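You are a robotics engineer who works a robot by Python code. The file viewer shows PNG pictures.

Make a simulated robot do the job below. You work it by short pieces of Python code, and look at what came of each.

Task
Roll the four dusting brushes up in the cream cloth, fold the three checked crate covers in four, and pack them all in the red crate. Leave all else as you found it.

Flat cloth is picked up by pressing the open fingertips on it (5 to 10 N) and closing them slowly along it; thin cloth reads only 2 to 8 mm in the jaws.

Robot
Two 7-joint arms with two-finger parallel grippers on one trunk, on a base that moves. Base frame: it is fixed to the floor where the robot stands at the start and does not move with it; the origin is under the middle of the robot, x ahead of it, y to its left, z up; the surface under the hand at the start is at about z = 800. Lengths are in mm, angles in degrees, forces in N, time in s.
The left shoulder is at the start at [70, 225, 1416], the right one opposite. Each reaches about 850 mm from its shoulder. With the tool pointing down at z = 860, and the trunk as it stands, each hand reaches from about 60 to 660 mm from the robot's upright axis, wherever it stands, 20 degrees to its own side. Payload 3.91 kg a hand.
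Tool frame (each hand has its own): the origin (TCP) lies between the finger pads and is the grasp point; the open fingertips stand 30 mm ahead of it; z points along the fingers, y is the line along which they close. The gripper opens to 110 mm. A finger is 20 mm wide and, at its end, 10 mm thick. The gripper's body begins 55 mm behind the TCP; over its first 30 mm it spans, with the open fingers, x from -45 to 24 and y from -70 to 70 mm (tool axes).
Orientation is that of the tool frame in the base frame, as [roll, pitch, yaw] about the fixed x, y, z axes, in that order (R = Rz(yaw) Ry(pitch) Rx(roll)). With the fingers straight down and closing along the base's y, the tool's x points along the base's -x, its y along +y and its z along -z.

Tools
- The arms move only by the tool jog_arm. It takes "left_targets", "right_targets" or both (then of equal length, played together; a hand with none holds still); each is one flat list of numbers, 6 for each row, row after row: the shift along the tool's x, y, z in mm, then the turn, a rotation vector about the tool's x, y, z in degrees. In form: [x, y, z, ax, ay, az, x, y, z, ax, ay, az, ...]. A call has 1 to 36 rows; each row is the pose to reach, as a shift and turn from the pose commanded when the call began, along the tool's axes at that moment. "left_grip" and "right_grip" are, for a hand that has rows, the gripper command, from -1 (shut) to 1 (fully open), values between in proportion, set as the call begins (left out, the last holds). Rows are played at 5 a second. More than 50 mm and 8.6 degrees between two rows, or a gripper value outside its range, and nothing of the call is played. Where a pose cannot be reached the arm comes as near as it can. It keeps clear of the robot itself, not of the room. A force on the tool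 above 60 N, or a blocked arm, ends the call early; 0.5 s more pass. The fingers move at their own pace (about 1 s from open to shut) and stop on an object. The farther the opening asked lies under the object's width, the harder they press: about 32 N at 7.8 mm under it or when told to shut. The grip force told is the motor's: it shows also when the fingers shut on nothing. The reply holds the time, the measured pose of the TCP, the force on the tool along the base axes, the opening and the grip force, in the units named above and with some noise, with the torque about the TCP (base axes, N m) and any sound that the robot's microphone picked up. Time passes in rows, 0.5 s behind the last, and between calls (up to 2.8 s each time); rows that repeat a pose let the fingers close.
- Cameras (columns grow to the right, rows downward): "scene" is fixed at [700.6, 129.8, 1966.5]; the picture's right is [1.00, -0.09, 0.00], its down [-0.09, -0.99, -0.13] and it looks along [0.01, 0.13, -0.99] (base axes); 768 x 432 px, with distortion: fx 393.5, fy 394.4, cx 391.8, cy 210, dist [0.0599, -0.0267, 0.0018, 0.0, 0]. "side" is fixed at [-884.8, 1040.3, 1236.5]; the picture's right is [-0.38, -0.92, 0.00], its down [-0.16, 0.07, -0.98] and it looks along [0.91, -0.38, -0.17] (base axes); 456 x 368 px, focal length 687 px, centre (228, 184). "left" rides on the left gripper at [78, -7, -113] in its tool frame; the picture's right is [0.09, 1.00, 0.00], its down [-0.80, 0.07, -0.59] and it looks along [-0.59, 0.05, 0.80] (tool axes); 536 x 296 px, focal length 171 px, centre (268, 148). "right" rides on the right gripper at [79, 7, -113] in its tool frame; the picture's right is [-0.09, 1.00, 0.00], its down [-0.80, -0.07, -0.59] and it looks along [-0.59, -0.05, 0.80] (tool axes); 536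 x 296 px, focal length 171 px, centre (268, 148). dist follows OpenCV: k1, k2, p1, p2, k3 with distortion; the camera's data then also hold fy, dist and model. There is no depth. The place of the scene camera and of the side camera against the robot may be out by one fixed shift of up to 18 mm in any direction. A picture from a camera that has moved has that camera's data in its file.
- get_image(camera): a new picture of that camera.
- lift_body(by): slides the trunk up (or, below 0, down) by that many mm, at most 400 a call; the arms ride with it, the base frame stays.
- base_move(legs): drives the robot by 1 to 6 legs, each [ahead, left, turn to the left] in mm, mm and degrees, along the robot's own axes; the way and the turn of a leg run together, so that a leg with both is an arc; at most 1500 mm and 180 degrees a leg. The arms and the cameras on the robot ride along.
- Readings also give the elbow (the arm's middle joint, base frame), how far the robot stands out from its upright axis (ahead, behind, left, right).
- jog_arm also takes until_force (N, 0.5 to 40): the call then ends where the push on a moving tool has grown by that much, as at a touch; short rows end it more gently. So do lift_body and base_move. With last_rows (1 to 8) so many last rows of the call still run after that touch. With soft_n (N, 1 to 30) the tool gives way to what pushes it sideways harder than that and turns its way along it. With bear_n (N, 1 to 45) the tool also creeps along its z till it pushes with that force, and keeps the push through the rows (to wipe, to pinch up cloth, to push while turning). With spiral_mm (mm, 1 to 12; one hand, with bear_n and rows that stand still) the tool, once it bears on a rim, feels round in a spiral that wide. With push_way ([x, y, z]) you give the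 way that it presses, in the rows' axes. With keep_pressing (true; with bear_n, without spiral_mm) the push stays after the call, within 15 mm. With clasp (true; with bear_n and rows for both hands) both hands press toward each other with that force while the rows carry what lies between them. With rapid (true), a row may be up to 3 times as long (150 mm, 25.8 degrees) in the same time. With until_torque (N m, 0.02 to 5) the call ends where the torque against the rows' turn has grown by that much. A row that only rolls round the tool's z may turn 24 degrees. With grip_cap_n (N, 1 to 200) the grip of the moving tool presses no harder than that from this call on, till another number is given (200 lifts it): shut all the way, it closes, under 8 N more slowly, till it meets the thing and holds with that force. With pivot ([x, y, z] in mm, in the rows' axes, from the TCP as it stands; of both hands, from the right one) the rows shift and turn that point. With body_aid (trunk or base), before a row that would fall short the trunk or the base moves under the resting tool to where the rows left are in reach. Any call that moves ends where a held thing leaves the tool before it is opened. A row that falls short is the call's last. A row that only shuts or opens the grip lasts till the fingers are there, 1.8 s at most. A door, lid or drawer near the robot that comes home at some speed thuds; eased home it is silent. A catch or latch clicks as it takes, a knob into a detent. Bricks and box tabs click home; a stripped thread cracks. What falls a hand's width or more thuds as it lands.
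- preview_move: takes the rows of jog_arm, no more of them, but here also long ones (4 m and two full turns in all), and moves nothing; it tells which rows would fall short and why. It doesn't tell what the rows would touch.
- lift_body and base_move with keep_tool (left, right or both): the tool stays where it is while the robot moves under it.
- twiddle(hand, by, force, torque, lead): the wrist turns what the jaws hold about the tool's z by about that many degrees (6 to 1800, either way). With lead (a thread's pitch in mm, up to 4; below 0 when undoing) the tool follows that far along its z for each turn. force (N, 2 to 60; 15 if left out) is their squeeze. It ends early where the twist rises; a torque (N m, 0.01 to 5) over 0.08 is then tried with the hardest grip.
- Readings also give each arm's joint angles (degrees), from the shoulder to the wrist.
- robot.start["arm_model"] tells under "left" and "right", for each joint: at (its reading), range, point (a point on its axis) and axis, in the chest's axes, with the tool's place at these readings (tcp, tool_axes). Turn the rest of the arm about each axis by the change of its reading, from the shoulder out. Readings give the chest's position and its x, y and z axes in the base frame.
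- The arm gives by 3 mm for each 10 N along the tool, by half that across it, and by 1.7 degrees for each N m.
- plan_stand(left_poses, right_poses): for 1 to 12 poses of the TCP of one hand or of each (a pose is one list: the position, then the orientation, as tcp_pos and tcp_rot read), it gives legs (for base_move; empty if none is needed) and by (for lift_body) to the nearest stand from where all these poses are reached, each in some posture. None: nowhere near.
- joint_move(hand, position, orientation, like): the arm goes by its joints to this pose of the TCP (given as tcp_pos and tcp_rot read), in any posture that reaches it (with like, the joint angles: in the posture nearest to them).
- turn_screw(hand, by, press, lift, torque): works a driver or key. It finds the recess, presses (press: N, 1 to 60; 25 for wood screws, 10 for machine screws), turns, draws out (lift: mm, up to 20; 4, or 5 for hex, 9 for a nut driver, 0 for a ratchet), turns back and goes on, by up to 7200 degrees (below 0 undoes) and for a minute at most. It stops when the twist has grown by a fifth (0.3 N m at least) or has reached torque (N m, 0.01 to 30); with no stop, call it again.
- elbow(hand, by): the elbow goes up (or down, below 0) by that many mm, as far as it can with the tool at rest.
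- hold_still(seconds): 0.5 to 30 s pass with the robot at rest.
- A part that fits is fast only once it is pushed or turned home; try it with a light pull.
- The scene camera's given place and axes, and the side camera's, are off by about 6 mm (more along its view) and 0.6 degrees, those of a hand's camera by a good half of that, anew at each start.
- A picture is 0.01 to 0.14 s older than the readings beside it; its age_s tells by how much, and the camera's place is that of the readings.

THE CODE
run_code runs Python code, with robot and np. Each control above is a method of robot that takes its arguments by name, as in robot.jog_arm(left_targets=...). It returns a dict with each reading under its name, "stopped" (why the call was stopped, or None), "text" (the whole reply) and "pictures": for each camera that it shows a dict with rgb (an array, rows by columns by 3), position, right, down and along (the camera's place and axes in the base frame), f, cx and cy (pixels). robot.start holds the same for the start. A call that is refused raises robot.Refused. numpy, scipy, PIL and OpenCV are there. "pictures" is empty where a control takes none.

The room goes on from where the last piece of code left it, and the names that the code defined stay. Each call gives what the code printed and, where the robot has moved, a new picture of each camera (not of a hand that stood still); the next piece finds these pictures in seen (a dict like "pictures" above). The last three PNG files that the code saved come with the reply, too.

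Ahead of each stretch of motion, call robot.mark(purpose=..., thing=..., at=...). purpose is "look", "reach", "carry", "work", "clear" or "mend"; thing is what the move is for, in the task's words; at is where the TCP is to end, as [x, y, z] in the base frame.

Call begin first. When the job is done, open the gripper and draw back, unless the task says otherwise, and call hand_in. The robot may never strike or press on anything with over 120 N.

Request:
begin()

```text
The code runs in /workdir/runs/start0.
t: 0.0
left_tcp_pos: [288.4, 669.9, 1054.7]
left_tcp_rot: [-179.9, 0.0, 180.0]
left_wrist_force: [0.0, 0.0, 0.0]
left_torque: [0.0, 0.0, 0.0]
left_grip_width: 110.0
left_grasp_force: 0.0
left_joint angles: [-13.4, 110.1, -38.5, 80.6, -39.5, 26.8, 88.6]
left_elbow: [106.0, 510.9, 1501.0]
right_tcp_pos: [473.2, 8.7, 1052.4]
right_tcp_rot: [180.0, -0.1, 180.0]
right_wrist_force: [0.0, 0.0, 0.0]
right_torque: [0.0, 0.0, 0.0]
right_grip_width: 110.0
right_grasp_force: 0.1
right_joint angles: [17.6, -7.9, -31.5, 91.1, 8.0, -110.1, 24.7]
right_elbow: [176.0, -174.0, 1139.0]
trunk travel left (down, up): [-911.0, 29.0]
robot x, y, heading: [0.6, 2.3, -0.0]
stands out: [520.0, 260.0, 740.0, 280.0]
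chest position: [4.2, 4.1, 1415.6]
chest axes: [[1.0, 0.0, -0.0029], [0.0, 1.0, -0.0029], [0.0029, 0.0029, 1.0]]
at 0 s; pictures: scene, right, left, side
```

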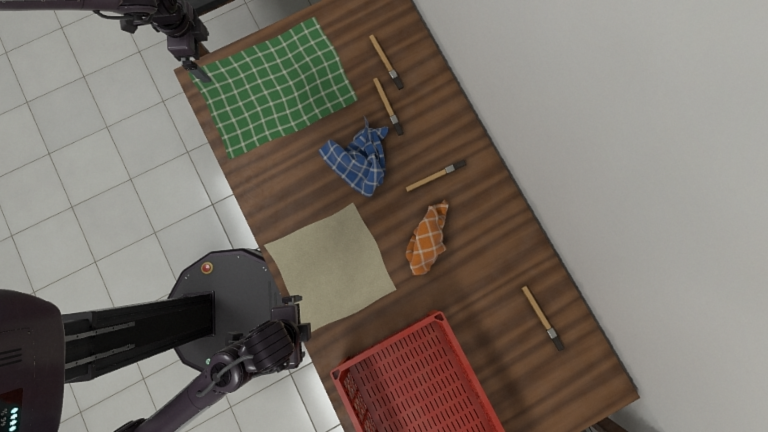

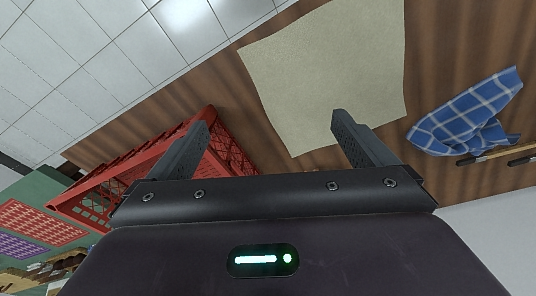

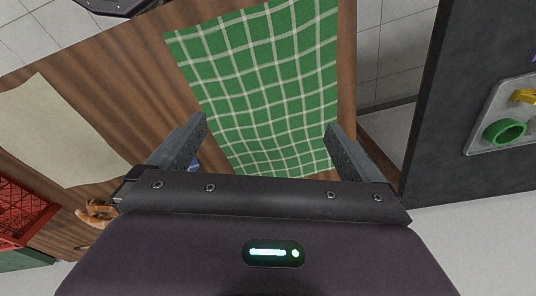

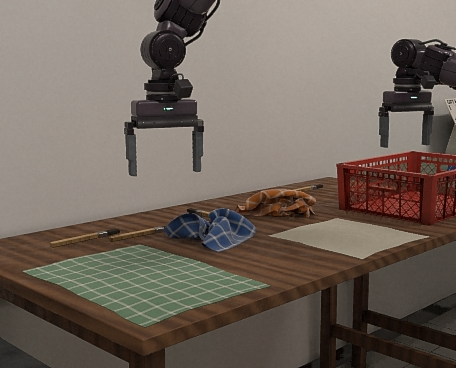

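```python
import numpy as np, cv2, json
from PIL import Image
print(robot.start.keys())
print({k:(v if k!='rgb' else v.shape) for k,v in robot.start['pictures']['scene'].items()})
print({k:(v if k!='rgb' else v.shape) for k,v in robot.start['pictures']['left'].items()})
print({k:(v if k!='rgb' else v.shape) for k,v in robot.start['pictures']['side'].items()})
print(robot.start['arm_model'])
print([m for m in dir(robot) if not m.startswith('_')])
S=robot.start['pictures']
Image.fromarray(S['scene']['rgb']).crop((150,0,670,432)).resize((1560,1296),Image.LANCZOS).save('a.png')
Image.fromarray(S['side']['rgb']).resize((456*3,368*3),Image.LANCZOS).save('b.png')
```

```text
dict_keys(['stopped', 'text', 't', 'left_tcp_pos', 'left_tcp_rot', 'left_wrist_force', 'left_torque', 'left_grip_width', 'left_grasp_force', 'left_joint angles', 'left_elbow', 'right_tcp_pos', 'right_tcp_rot', 'right_wrist_force', 'right_torque', 'right_grip_width', 'right_grasp_force', 'right_joint angles', 'right_elbow', 'trunk travel left (down, up)', 'robot x, y, heading', 'stands out', 'chest position', 'chest axes', 'pictures', 'arm_model'])
{'position': array([ 700.6,  129.8, 1966.5]), 'right': array([ 0.9958, -0.0913,  0.    ]), 'down': array([-0.0905, -0.9868, -0.1346]), 'along': array([ 0.0123,  0.134 , -0.9909]), 'f': 393.5, 'cx': 391.8, 'cy': 210.0, 'fy': 394.4, 'dist': array([ 0.0599, -0.0267,  0.0018,  0.    ,  0.    ]), 'model': 'radial', 'age_s': 0.05, 'rgb': (432, 768, 3)}
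{'position': array([ 209.7,  663.6, 1168.4]), 'right': array([-0.0872,  0.9962, -0.0013]), 'down': array([0.8009, 0.0709, 0.5946]), 'along': array([ 0.5924,  0.0508, -0.804 ]), 'f': 171.1, 'cx': 268.0, 'cy': 148.0, 'age_s': 0.034, 'rgb': (296, 536, 3)}
{'position': array([-884.8, 1040.3, 1236.5]), 'right': array([-0.3834, -0.9236,  0.    ]), 'down': array([-0.1592,  0.0661, -0.985 ]), 'along': array([ 0.9098, -0.3776, -0.1724]), 'f': 686.7, 'cx': 228.0, 'cy': 184.0, 'age_s': 0.054, 'rgb': (368, 456, 3)}
{'left': {'at': [-13.42, 110.11, -38.55, 80.62, -39.51, 26.82, 88.61], 'range': [[-66.0, 170.0], [-23.0, 147.0], [-147.0, 147.0], [2.0, 144.0], [-84.0, 84.0], [-115.0, 115.0], [-172.0, 172.0]], 'point': [[65.8, 150.9, 0.8], [65.8, 220.9, 1.0], [72.9, 305.4, 31.4], [102.0, 506.7, 87.3], [281.5, 628.9, -98.4], [281.1, 663.0, -165.2], [281.4, 663.3, -220.2]], 'axis': [[0.0, -1.0, -0.0029], [0.9734, 0.0007, -0.2293], [-0.0788, -0.9381, -0.3373], [-0.775, 0.2705, -0.5712], [0.0245, -0.8903, -0.4548], [-0.9997, -0.0245, -0.0059], [-0.0058, -0.0042, 1.0]], 'slides': [False, False, False, False, False, False, False], 'tcp': [282.2, 663.8, -355.2], 'tool_axes': [[-1.0, -0.0001, -0.0058], [-0.0002, 1.0, 0.0042], [0.0058, 0.0042, -1.0]]}, 'right': {'at': [17.57, -7.86, -31.45, 91.06, 8.0, -110.11, 24.69], 'range': [[-66.0, 170.0], [-23.0, 147.0], [-147.0, 147.0], [2.0, 144.0], [-84.0, 84.0], [-115.0, 115.0], [-172.0, 172.0]], 'point': [[65.8, -159.1, -0.1], [65.8, -229.1, -0.3], [93.0, -216.5, -85.1], [172.2, -176.9, -276.6], [402.3, -27.7, -196.5], [466.1, 1.6, -170.3], [466.4, 1.9, -225.3]], 'axis': [[0.0, -1.0, -0.0029], [-0.9524, 0.0009, -0.3047], [0.3018, 0.1394, -0.9431], [0.5325, -0.8452, 0.0455], [0.3165, 0.149, -0.9368], [0.418, -0.9084, -0.0032], [0.0044, 0.0056, -1.0]], 'slides':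 [False, False, False, False, False, False, False], 'tcp': [467.0, 2.7, -360.3], 'tool_axes': [[-1.0, -0.0003, -0.0044], [-0.0004, 1.0, 0.0056], [0.0044, 0.0056, -1.0]]}}
['Refused', 'start']
at 0 s; pictures: a.png, b.png
```

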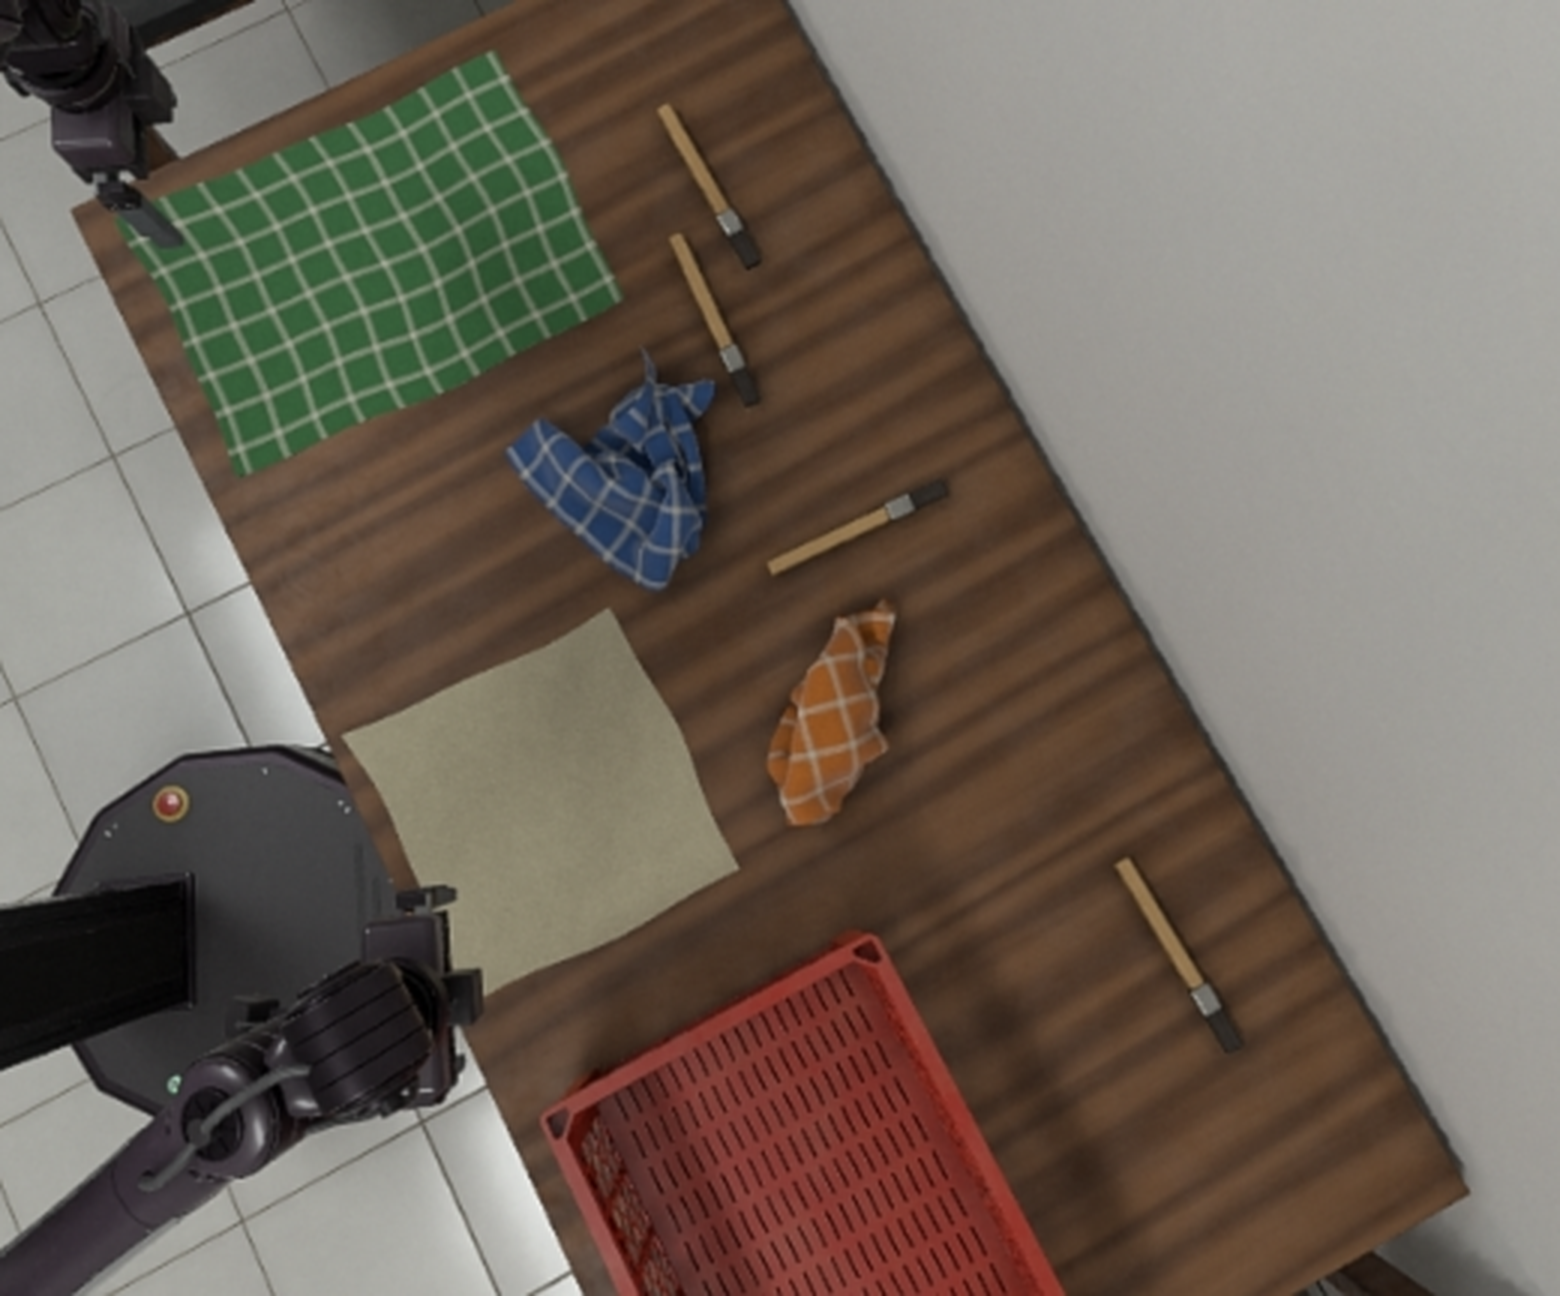

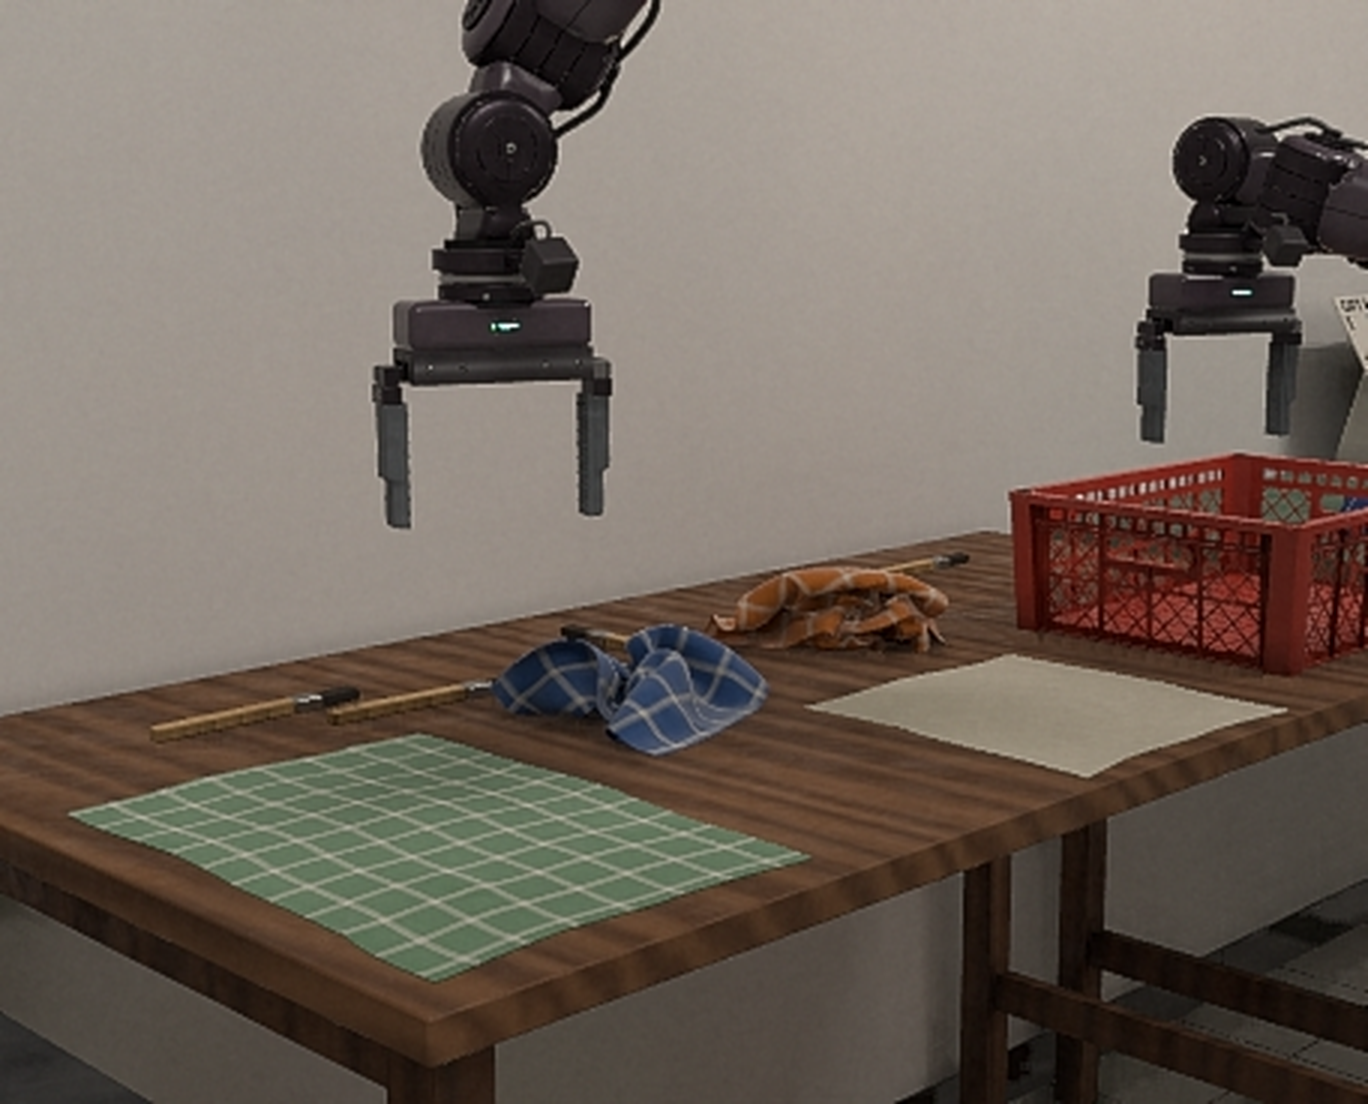

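```python
from scipy.spatial.transform import Rotation as Rot, Slerp
from PIL import ImageDraw
def proj(c,P):
    P=np.asarray(P,float); d=P-np.asarray(c['position'])
    z=d@np.asarray(c['along']); x=d@np.asarray(c['right'])/z; y=d@np.asarray(c['down'])/z
    if 'dist' in c:
        k1,k2,p1,p2,k3=c['dist']; r2=x*x+y*y; k=1+k1*r2+k2*r2*r2+k3*r2**3
        x,y=x*k+2*p1*x*y+p2*(r2+2*x*x), y*k+p1*(r2+2*y*y)+2*p2*x*y
    return np.stack([c['f']*x+c['cx'],c.get('fy',c['f'])*y+c['cy']],-1),z
def ray(c,px):
    x=(px[0]-c['cx'])/c['f']; y=(px[1]-c['cy'])/c.get('fy',c['f'])
    if 'dist' in c:
        x,y=cv2.undistortPoints(np.array([[[x,y]]],float),np.eye(3),np.array(c['dist']))[0,0]
    d=x*np.asarray(c['right'])+y*np.asarray(c['down'])+np.asarray(c['along'])
    return np.asarray(c['position'],float),d/np.linalg.norm(d)
def hit(c,px,z=800):
    o,d=ray(c,px); return o+d*(z-o[2])/d[2]
def tri(*obs):
    A=np.zeros((3,3));b=np.zeros(3);rs=[]
    for c,px in obs:
        o,d=ray(c,px);M=np.eye(3)-np.outer(d,d);A+=M;b+=M@o;rs.append((o,M))
    p=np.linalg.solve(A,b); return p,[round(float(np.linalg.norm(M@(p-o))),1) for o,M in rs]
np.set_printoptions(precision=1,suppress=True,linewidth=150)
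sc=S['scene'];sd=S['side']
def a2p(x,y): return (150+(x+.5)/3-.5,(y+.5)/3-.5)
def b2p(x,y): return ((x+.5)/3-.5,(y+.5)/3-.5)
for n,a,b in [('tab',(73,209),(430,1020)),('g1',(238,477),(810,856)),('g2',(621,298),(421,733)),('g3',(494,52),(68,813)),('c1',(343,736),(1088,776)),('c2',(610,608),(806,707)),('c3',(739,869),(1010,655)),('crate',(541,1118),(1300,532)),('crate2',(876,932),(1010,493))]:
    print(n,tri((sc,a2p(*a)),(sd,b2p(*b))),hit(sc,a2p(*a)),hit(sd,b2p(*b)))
for a in [(73,209),(580,1290),(1468,1192),(785,0),(530,0),(1310,1285)]:
    print(hit(sc,a2p(*a)))
```

```text
tab (array([ 94.8, 776. , 815.6]), [0.2, 0.2]) [ 86.5 784.5 800. ] [131.4 766.4 800. ]
g1 (array([248.6, 482.7, 819.7]), [0.8, 0.8]) [240.4 488.  800. ] [302.7 457.1 800. ]
g2 (array([639.1, 632.5, 820.2]), [1.0, 1.0]) [638.3 642.5 800. ] [711.2 612.2 800. ]
g3 (array([530.1, 909.8, 818.6]), [0.0, 0.0]) [527.3 922.5 800. ] [593. 904. 800.]
c1 (array([337.7, 217. , 819.3]), [0.6, 0.6]) [331.9 219.  800. ] [394.2 178.1 800. ]
c2 (array([602.3, 316.8, 818.9]), [1.5, 1.5]) [601.4 321.2 800. ] [668.3 282.9 800. ]
c3 (array([706.1,  56.9, 818.3]), [0.2, 0.2]) [706.   55.6 800. ] [775.9  14.  800. ]
crate (array([ 526. , -116.8,  949. ]), [0.5, 0.5]) [ 500.9 -152.3  800. ] [1257.8 -718.   800. ]
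crate2 (array([812.5,   0.7, 951. ]), [3.7, 3.7]) [831.4 -14.8 800. ] [1708.9 -555.   800. ]
[ 86.5 784.5 800. ]
[ 527.  -302.1  800. ]
[1342.5 -286.9  800. ]
[838.6 953.5 800. ]
[569.4 977.5 800. ]
[1187.1 -353.7  800. ]
at 0 s; pictures: none, as the robot has not moved
```

```python
Image.fromarray(S['left']['rgb']).resize((536*3,296*3),Image.LANCZOS).save('a.png')
Image.fromarray(S['right']['rgb']).resize((536*3,296*3),Image.LANCZOS).save('b.png')
for h in ['left','right']:
    p=np.array(robot.start[h+'_tcp_pos'])
    for s in (-1,1):
        t=p+[0,60*s,-30]
        print(h,s,(proj(sc,t)[0]-[150,0]+.5)*3-.5,(proj(sd,t)[0]+.5)*3-.5)
```

```text
left -1 [178.1 257. ] [599.9 542.3]
left 1 [172.1 120.6] [409.8 555.2]
right -1 [ 450.5 1061.3] [1281.2  458.3]
right 1 [442.4 899.2] [1158.4  465.6]
at 0 s; pictures: a.png, b.png
```

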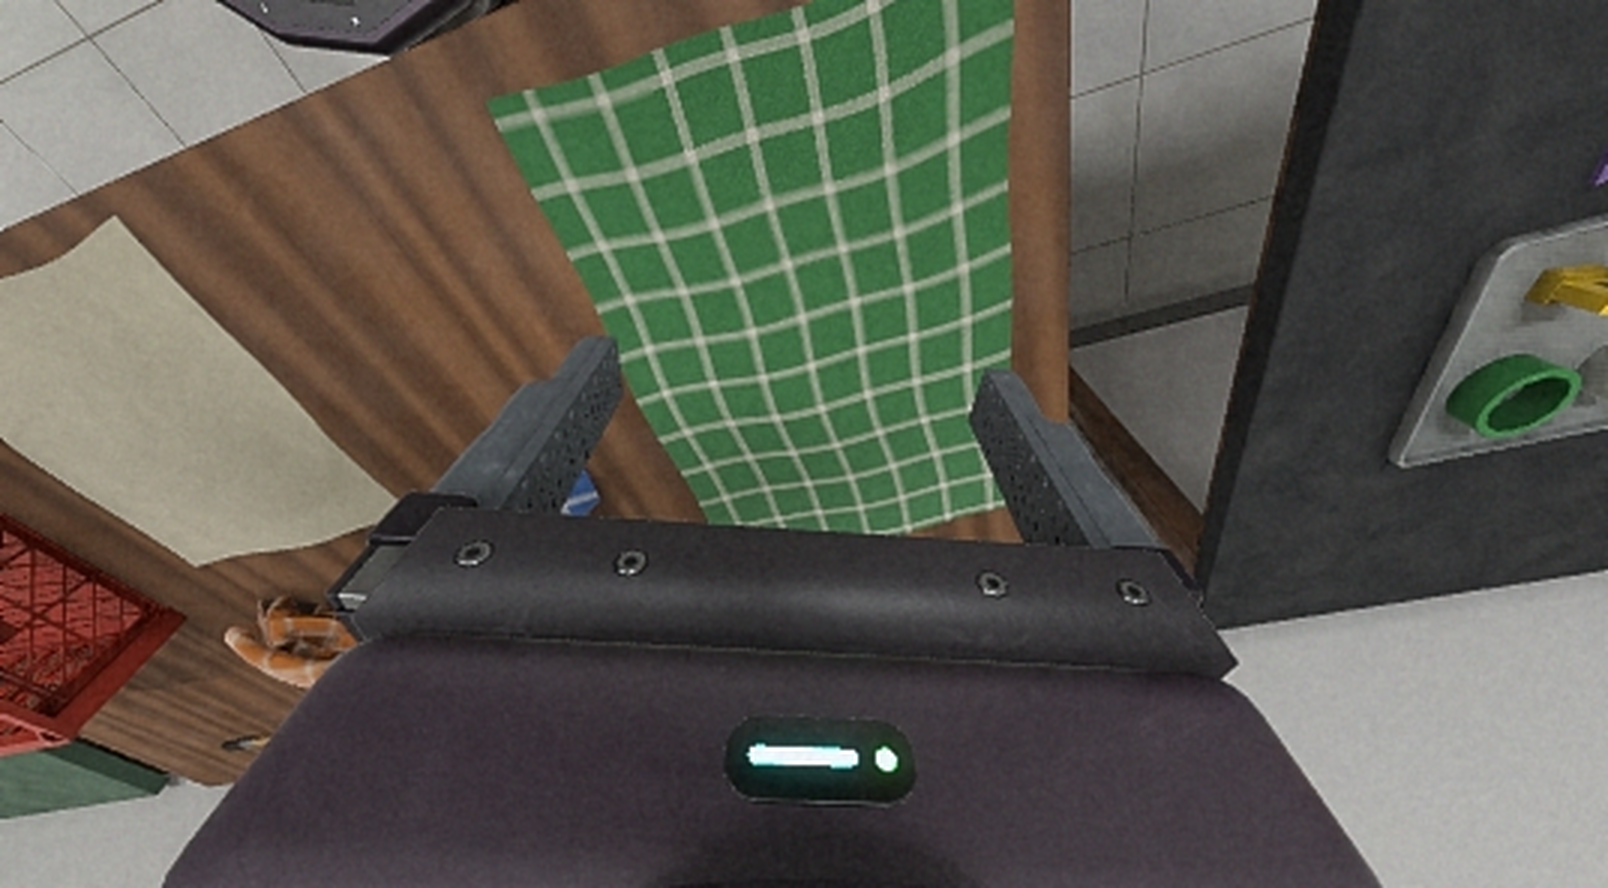

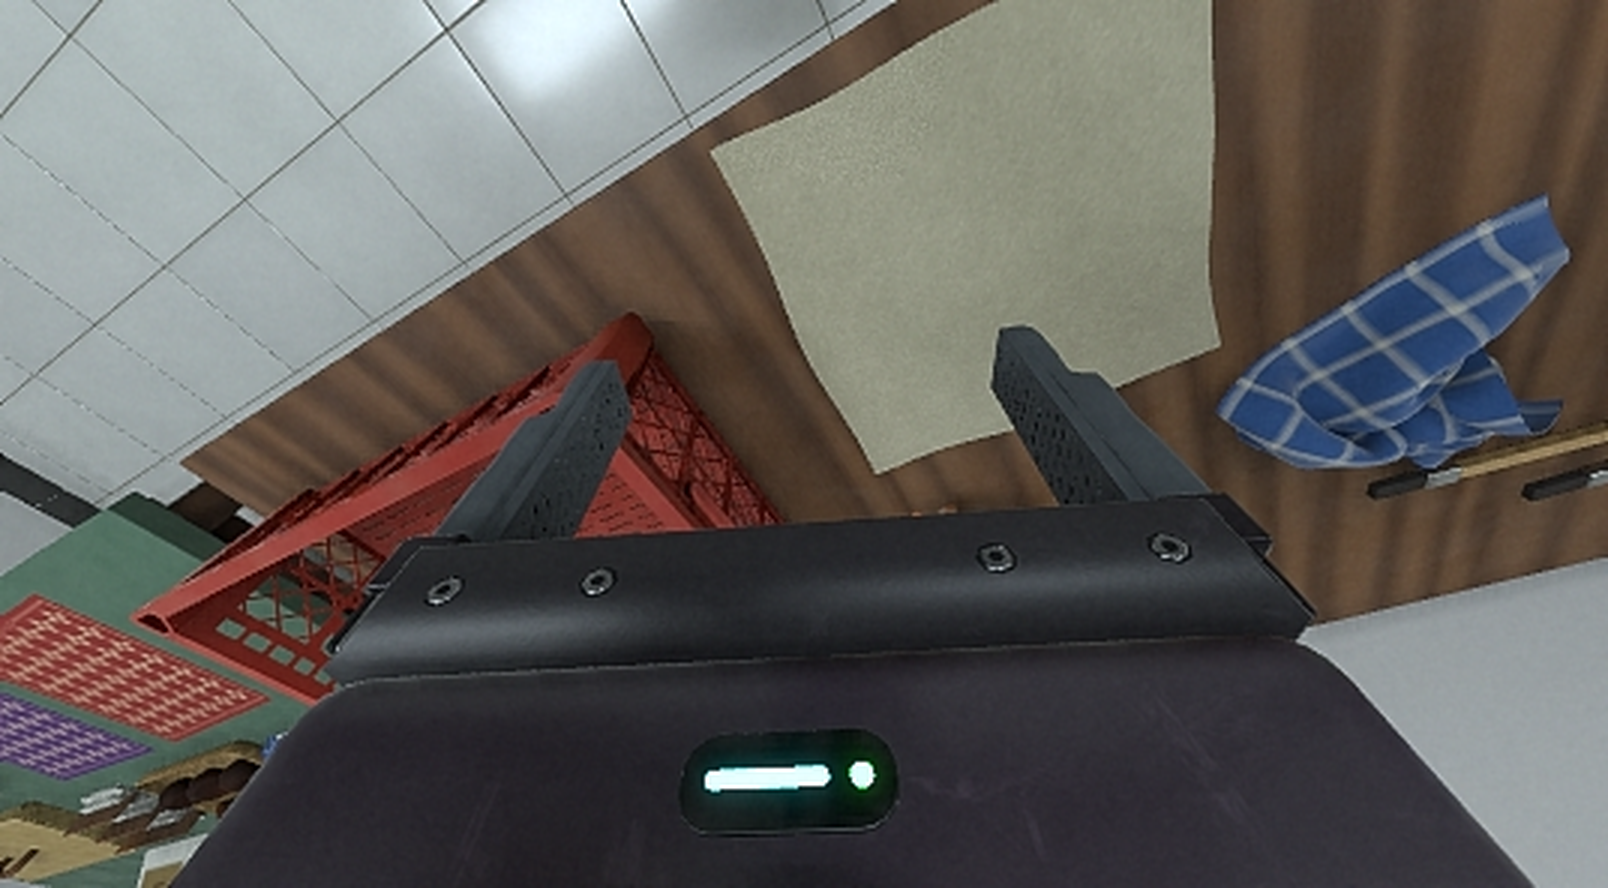

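```python
L=S['left'];R=S['right']
print('g1',hit(L,b2p(489,100)))
print('c1',hit(L,b2p(115,214)))
print('c2',hit(L,b2p(385,495)),hit(R,b2p(1221,345)))
print('c3',hit(L,b2p(197,566)),hit(R,b2p(877,474)),tri((L,b2p(197,566)),(R,b2p(877,474))))
print('c4',hit(R,b2p(710,152)),hit(sd,b2p(1288,710),818))
print('tab corner right',hit(R,b2p(180,463)))
print('crate',hit(R,b2p(135,618),935))
im=Image.fromarray(sd['rgb']); 
w=Image.new('RGB',(1600,800))
w.paste(im.crop((115,130,215,230)).resize((800,800),Image.BICUBIC),(0,0)); w.paste(im.crop((356,90,456,190)).resize((800,800),Image.BICUBIC),(800,0)); w.save('a.png')
im=Image.fromarray(sc['rgb']); 
w=Image.new('RGB',(1600,800))
w.paste(im.crop((150,10,250,110)).resize((800,800),Image.BICUBIC),(0,0)); w.paste(im.crop((250,280,350,380)).resize((800,800),Image.BICUBIC),(800,0)); w.save('b.png')
```

```text
g1 [242.7 476.7 800. ]
c1 [329.9 209.  800. ]
c2 [576.5 289.1 800. ] [596.6 321.1 800. ]
c3 [701.7  44.8 800. ] [702.9  55.4 800. ] (array([695.5,  54.3, 806.4]), [1.5, 1.5])
c4 [432.9 -46.7 800. ] [443.5 -46.9 818. ]
tab corner right [ 634.  -575.2  800. ]
crate [ 679.8 -508.8  935. ]
at 0 s; pictures: a.png, b.png
```

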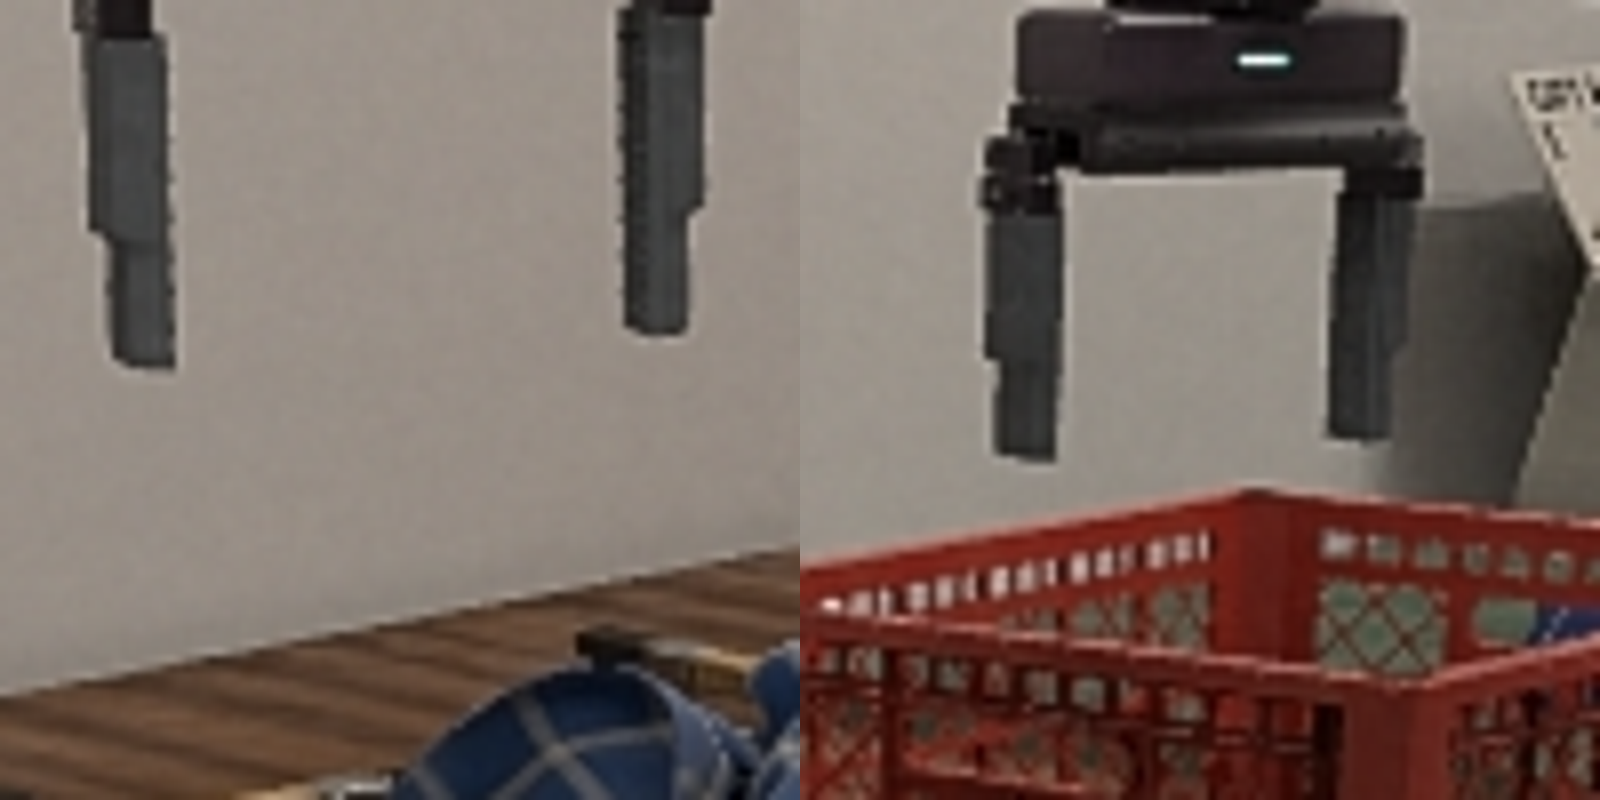

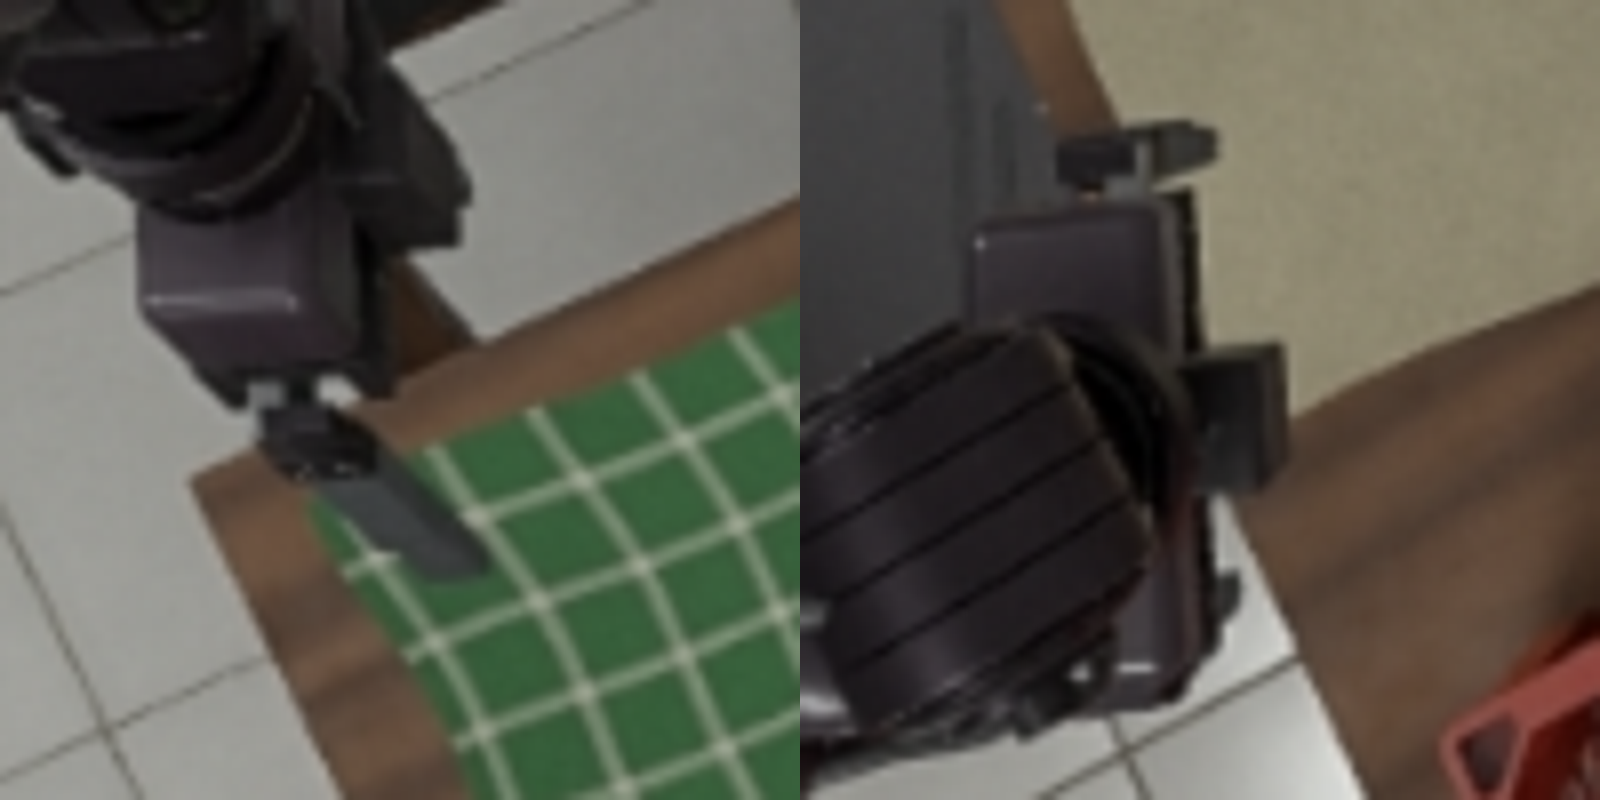

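```python
from scipy.optimize import least_squares
def adj(c,t,r):
    c=dict(c); M=Rot.from_rotvec(np.radians(r)).as_matrix()
    c['position']=np.asarray(c['position'])+t
    for k in ('right','down','along'): c[k]=M@np.asarray(c[k])
    return c
def z8(o,x,y): return (o[0]+(x+.5)/8-.5,o[1]+(y+.5)/8-.5)
lp=np.array(robot.start['left_tcp_pos']);rp=np.array(robot.start['right_tcp_pos'])
known=[('sd',lp+[0,60,-30],z8((115,130),145,364)),('sd',lp+[0,-60,-30],z8((115,130),657,331)),('sd',rp+[0,60,-30],z8((356,90),225,459)),('sd',rp+[0,-60,-30],z8((356,90),560,440)),
('sc',lp+[0,-65,-30],z8((150,10),455,578)),('sc',rp+[10,60,-30],z8((250,280),415,145))]
pts={'tab':{'sc':a2p(73,209),'sd':b2p(430,1020)},'g1':{'sc':a2p(238,477),'sd':b2p(810,856),'L':b2p(489,100)},'g2':{'sc':a2p(621,298),'sd':b2p(421,733)},'g3':{'sc':a2p(494,52),'sd':b2p(68,813)},
'c1':{'sc':a2p(343,736),'sd':b2p(1088,776),'L':b2p(115,214)},'c2':{'sc':a2p(610,608),'sd':b2p(806,707),'R':b2p(1221,345)},'c3':{'sc':a2p(739,869),'sd':b2p(1010,655),'L':b2p(197,566),'R':b2p(877,474)},'c4':{'sd':b2p(1288,710),'R':b2p(710,152)}}
names=list(pts)
def cams(x): return {'sc':adj(sc,x[0:3]+x[3:6],x[6:9]),'sd':adj(sd,x[0:3]+x[9:12],x[12:15]),'L':adj(L,x[15:18],x[18:21]),'R':adj(R,x[21:24],x[24:27])}
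def res(x):
    C=cams(x); r=[x[0:3]/10,x[3:6]/4,x[6:9]/.4,x[9:12]/4,x[12:15]/.4,x[15:18]/2,x[18:21]/.25,x[21:24]/2,x[24:27]/.25,[(x[27]-800)/10]]
    for c,P,px in known: r.append((proj(C[c],P)[0]-px)/.5)
    for i,n in enumerate(names):
        P=np.r_[x[28+2*i:30+2*i],x[27]+(-2 if n=='tab' else 0)]
        for c,px in pts[n].items(): r.append((proj(C[c],P)[0]-px)/.5)
    return np.concatenate(r)
x0=np.r_[np.zeros(27),800,np.concatenate([hit(sd,pts[n]['sd'],818)[:2] for n in names])]
sol=least_squares(res,x0);x=sol.x
np.set_printoptions(precision=2);print(x[:28],sol.cost,sol.fun[28:]);np.set_printoptions(precision=1)
for i,n in enumerate(names):print(n,x[28+2*i:30+2*i])
CAL={'scene':(x[0:3]+x[3:6],x[6:9]),'side':(x[0:3]+x[9:12],x[12:15])}
def fix(c,n): return adj(c,*CAL[n]) if n in CAL else c
SC=fix(sc,'scene')
ZT=x[27]
e=[hit(SC,a2p(*a),ZT-2) for a in [(73,209),(580,1290),(1468,1192),(785,0),(530,0),(1310,1285)]]
print(np.array(e)); 
for i,j in [(1,0),(2,3),(0,4)]:
    d=e[j]-e[i];print(np.degrees(np.arctan2(d[1],d[0])))
```

```text
[ -0.18  -5.17 -17.88  -0.44  -0.35  -3.61   0.05   0.25  -0.14   0.41  -0.48   0.75   0.08   0.02  -0.03   1.46   0.26  -0.31   0.11  -0.05   0.19
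   2.    -0.24  -2.78  -0.19  -0.04  -0.15 801.88] 11.904209143307003 [ 0.17 -0.16 -0.31 -0.08  0.49  0.33 -1.06  0.45  0.74  0.68 -0.07  0.   -0.48 -0.13 -0.03 -0.65  0.64 -0.64  0.54  0.92 -0.01  0.04  0.09  0.6
 -0.4   0.58 -0.06 -0.37  0.21 -0.15 -0.46  0.11 -0.04  0.3  -0.04  0.38 -1.1   0.02 -1.11 -0.21 -0.92  0.01  0.5  -0.34  0.73 -0.98  0.14 -0.28
  0.3  -0.31  0.78 -0.34  0.53  0.19]
tab [ 91.3 771.6]
g1 [244.9 479. ]
g2 [635.2 627.2]
g3 [526.8 904.1]
c1 [332.7 213.7]
c2 [596.5 313.4]
c3 [700.9  53. ]
c4 [434.7 -47.1]
[[  92.   771.3  799.9]
 [ 523.4 -298.5  799.9]
 [1322.4 -284.2  799.9]
 [ 832.4  933.7  799.9]
 [ 568.1  958.7  799.9]
 [1170.4 -349.5  799.9]]
111.96123782292639
111.91773837682629
21.48577325663183
at 0 s; pictures: none, as the robot has not moved
```

```python
TH=21.9
RT=Rot.from_euler('z',TH,degrees=True).as_matrix()
def B(p): return RT@np.asarray(p,float)      # table -> base
def T(p): return RT.T@np.asarray(p,float)
ZT=801.
def ortho(c,u=(330,1150),v=(-800,720),s=1.0,z=None,grid=100,name=None,marks=()):
    z=ZT if z is None else z
    H=int((u[1]-u[0])*s);W=int((v[1]-v[0])*s)
    U,V=np.meshgrid(u[1]-(np.arange(H)+.5)/s,v[1]-(np.arange(W)+.5)/s,indexing='ij')
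    P=np.stack([U,V,np.full_like(U,z)],-1)@RT.T
    px,d=proj(c,P); px[d<=1]=-10
    im=cv2.remap(np.ascontiguousarray(c['rgb']),px[...,0].astype('f4'),px[...,1].astype('f4'),cv2.INTER_CUBIC)
    I=Image.fromarray(im); D=ImageDraw.Draw(I,'RGBA')
    if grid:
        for a in range(int(np.ceil(u[0]/grid))*grid,int(u[1]),grid):
            y=(u[1]-a)*s;D.line([(0,y),(W,y)],fill=(255,255,0,60));D.text((2,y),str(a),fill=(255,255,0,255))
        for b in range(int(np.ceil(v[0]/grid))*grid,int(v[1]),grid):
            xx=(v[1]-b)*s;D.line([(xx,0),(xx,H)],fill=(255,255,0,60));D.text((xx+2,2),str(b),fill=(255,255,0,255))
    for m in marks:
        xx=(v[1]-m[1])*s;y=(u[1]-m[0])*s;D.ellipse([xx-3,y-3,xx+3,y+3],outline=(255,0,255,255))
    if name:I.save(name)
    return I
def avg(cam,n=6):
    cs=[robot.get_image(camera=cam)['pictures'][cam] for i in range(n)]
    c=dict(cs[-1]);c['rgb']=np.mean([k['rgb'] for k in cs],0).round().astype('u1');return fix(c,cam)
SC=avg('scene');SD=avg('side');SC0=SC;SD0=SD
ortho(SC,name='a.png',s=1.15)
Image.fromarray(SC['rgb']).crop((300,105,470,290)).resize((170*7,185*7),Image.BICUBIC).save('b.png')
Image.fromarray(SD['rgb']).crop((150,170,330,265)).resize((180*9,95*9),Image.BICUBIC).save('c.png')
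for i,n in enumerate(names):print(n,T([*x[28+2*i:30+2*i],800]))
print([T(k) for k in e])
for a in [(541,1118),(876,932)]: print(T(hit(SC,a2p(*a),932)))
print(T(hit(R,b2p(135,618),932)))
```

```text
tab [372.5 681.9 800. ]
g1 [405.9 353.1 800. ]
g2 [823.3 345.  800. ]
g3 [826.  642.4 800. ]
c1 [388.4  74.2 800. ]
c2 [670.3  68.3 800. ]
c3 [ 670.1 -212.3  800. ]
c4 [ 385.8 -205.9  800. ]
[array([373.1, 681.3, 799.9]), array([ 374.3, -472.2,  799.9]), array([1121. , -757. ,  799.9]), array([1120.6,  555.8,  799.9]), array([884.7, 677.6, 799.9]), array([ 955.5, -760.9,  799.9])]
[ 439.2 -305.4  932. ]
[ 750.2 -302.2  932. ]
[ 441.8 -733.4  932. ]
at 0 s; pictures: a.png, b.png, c.png
```

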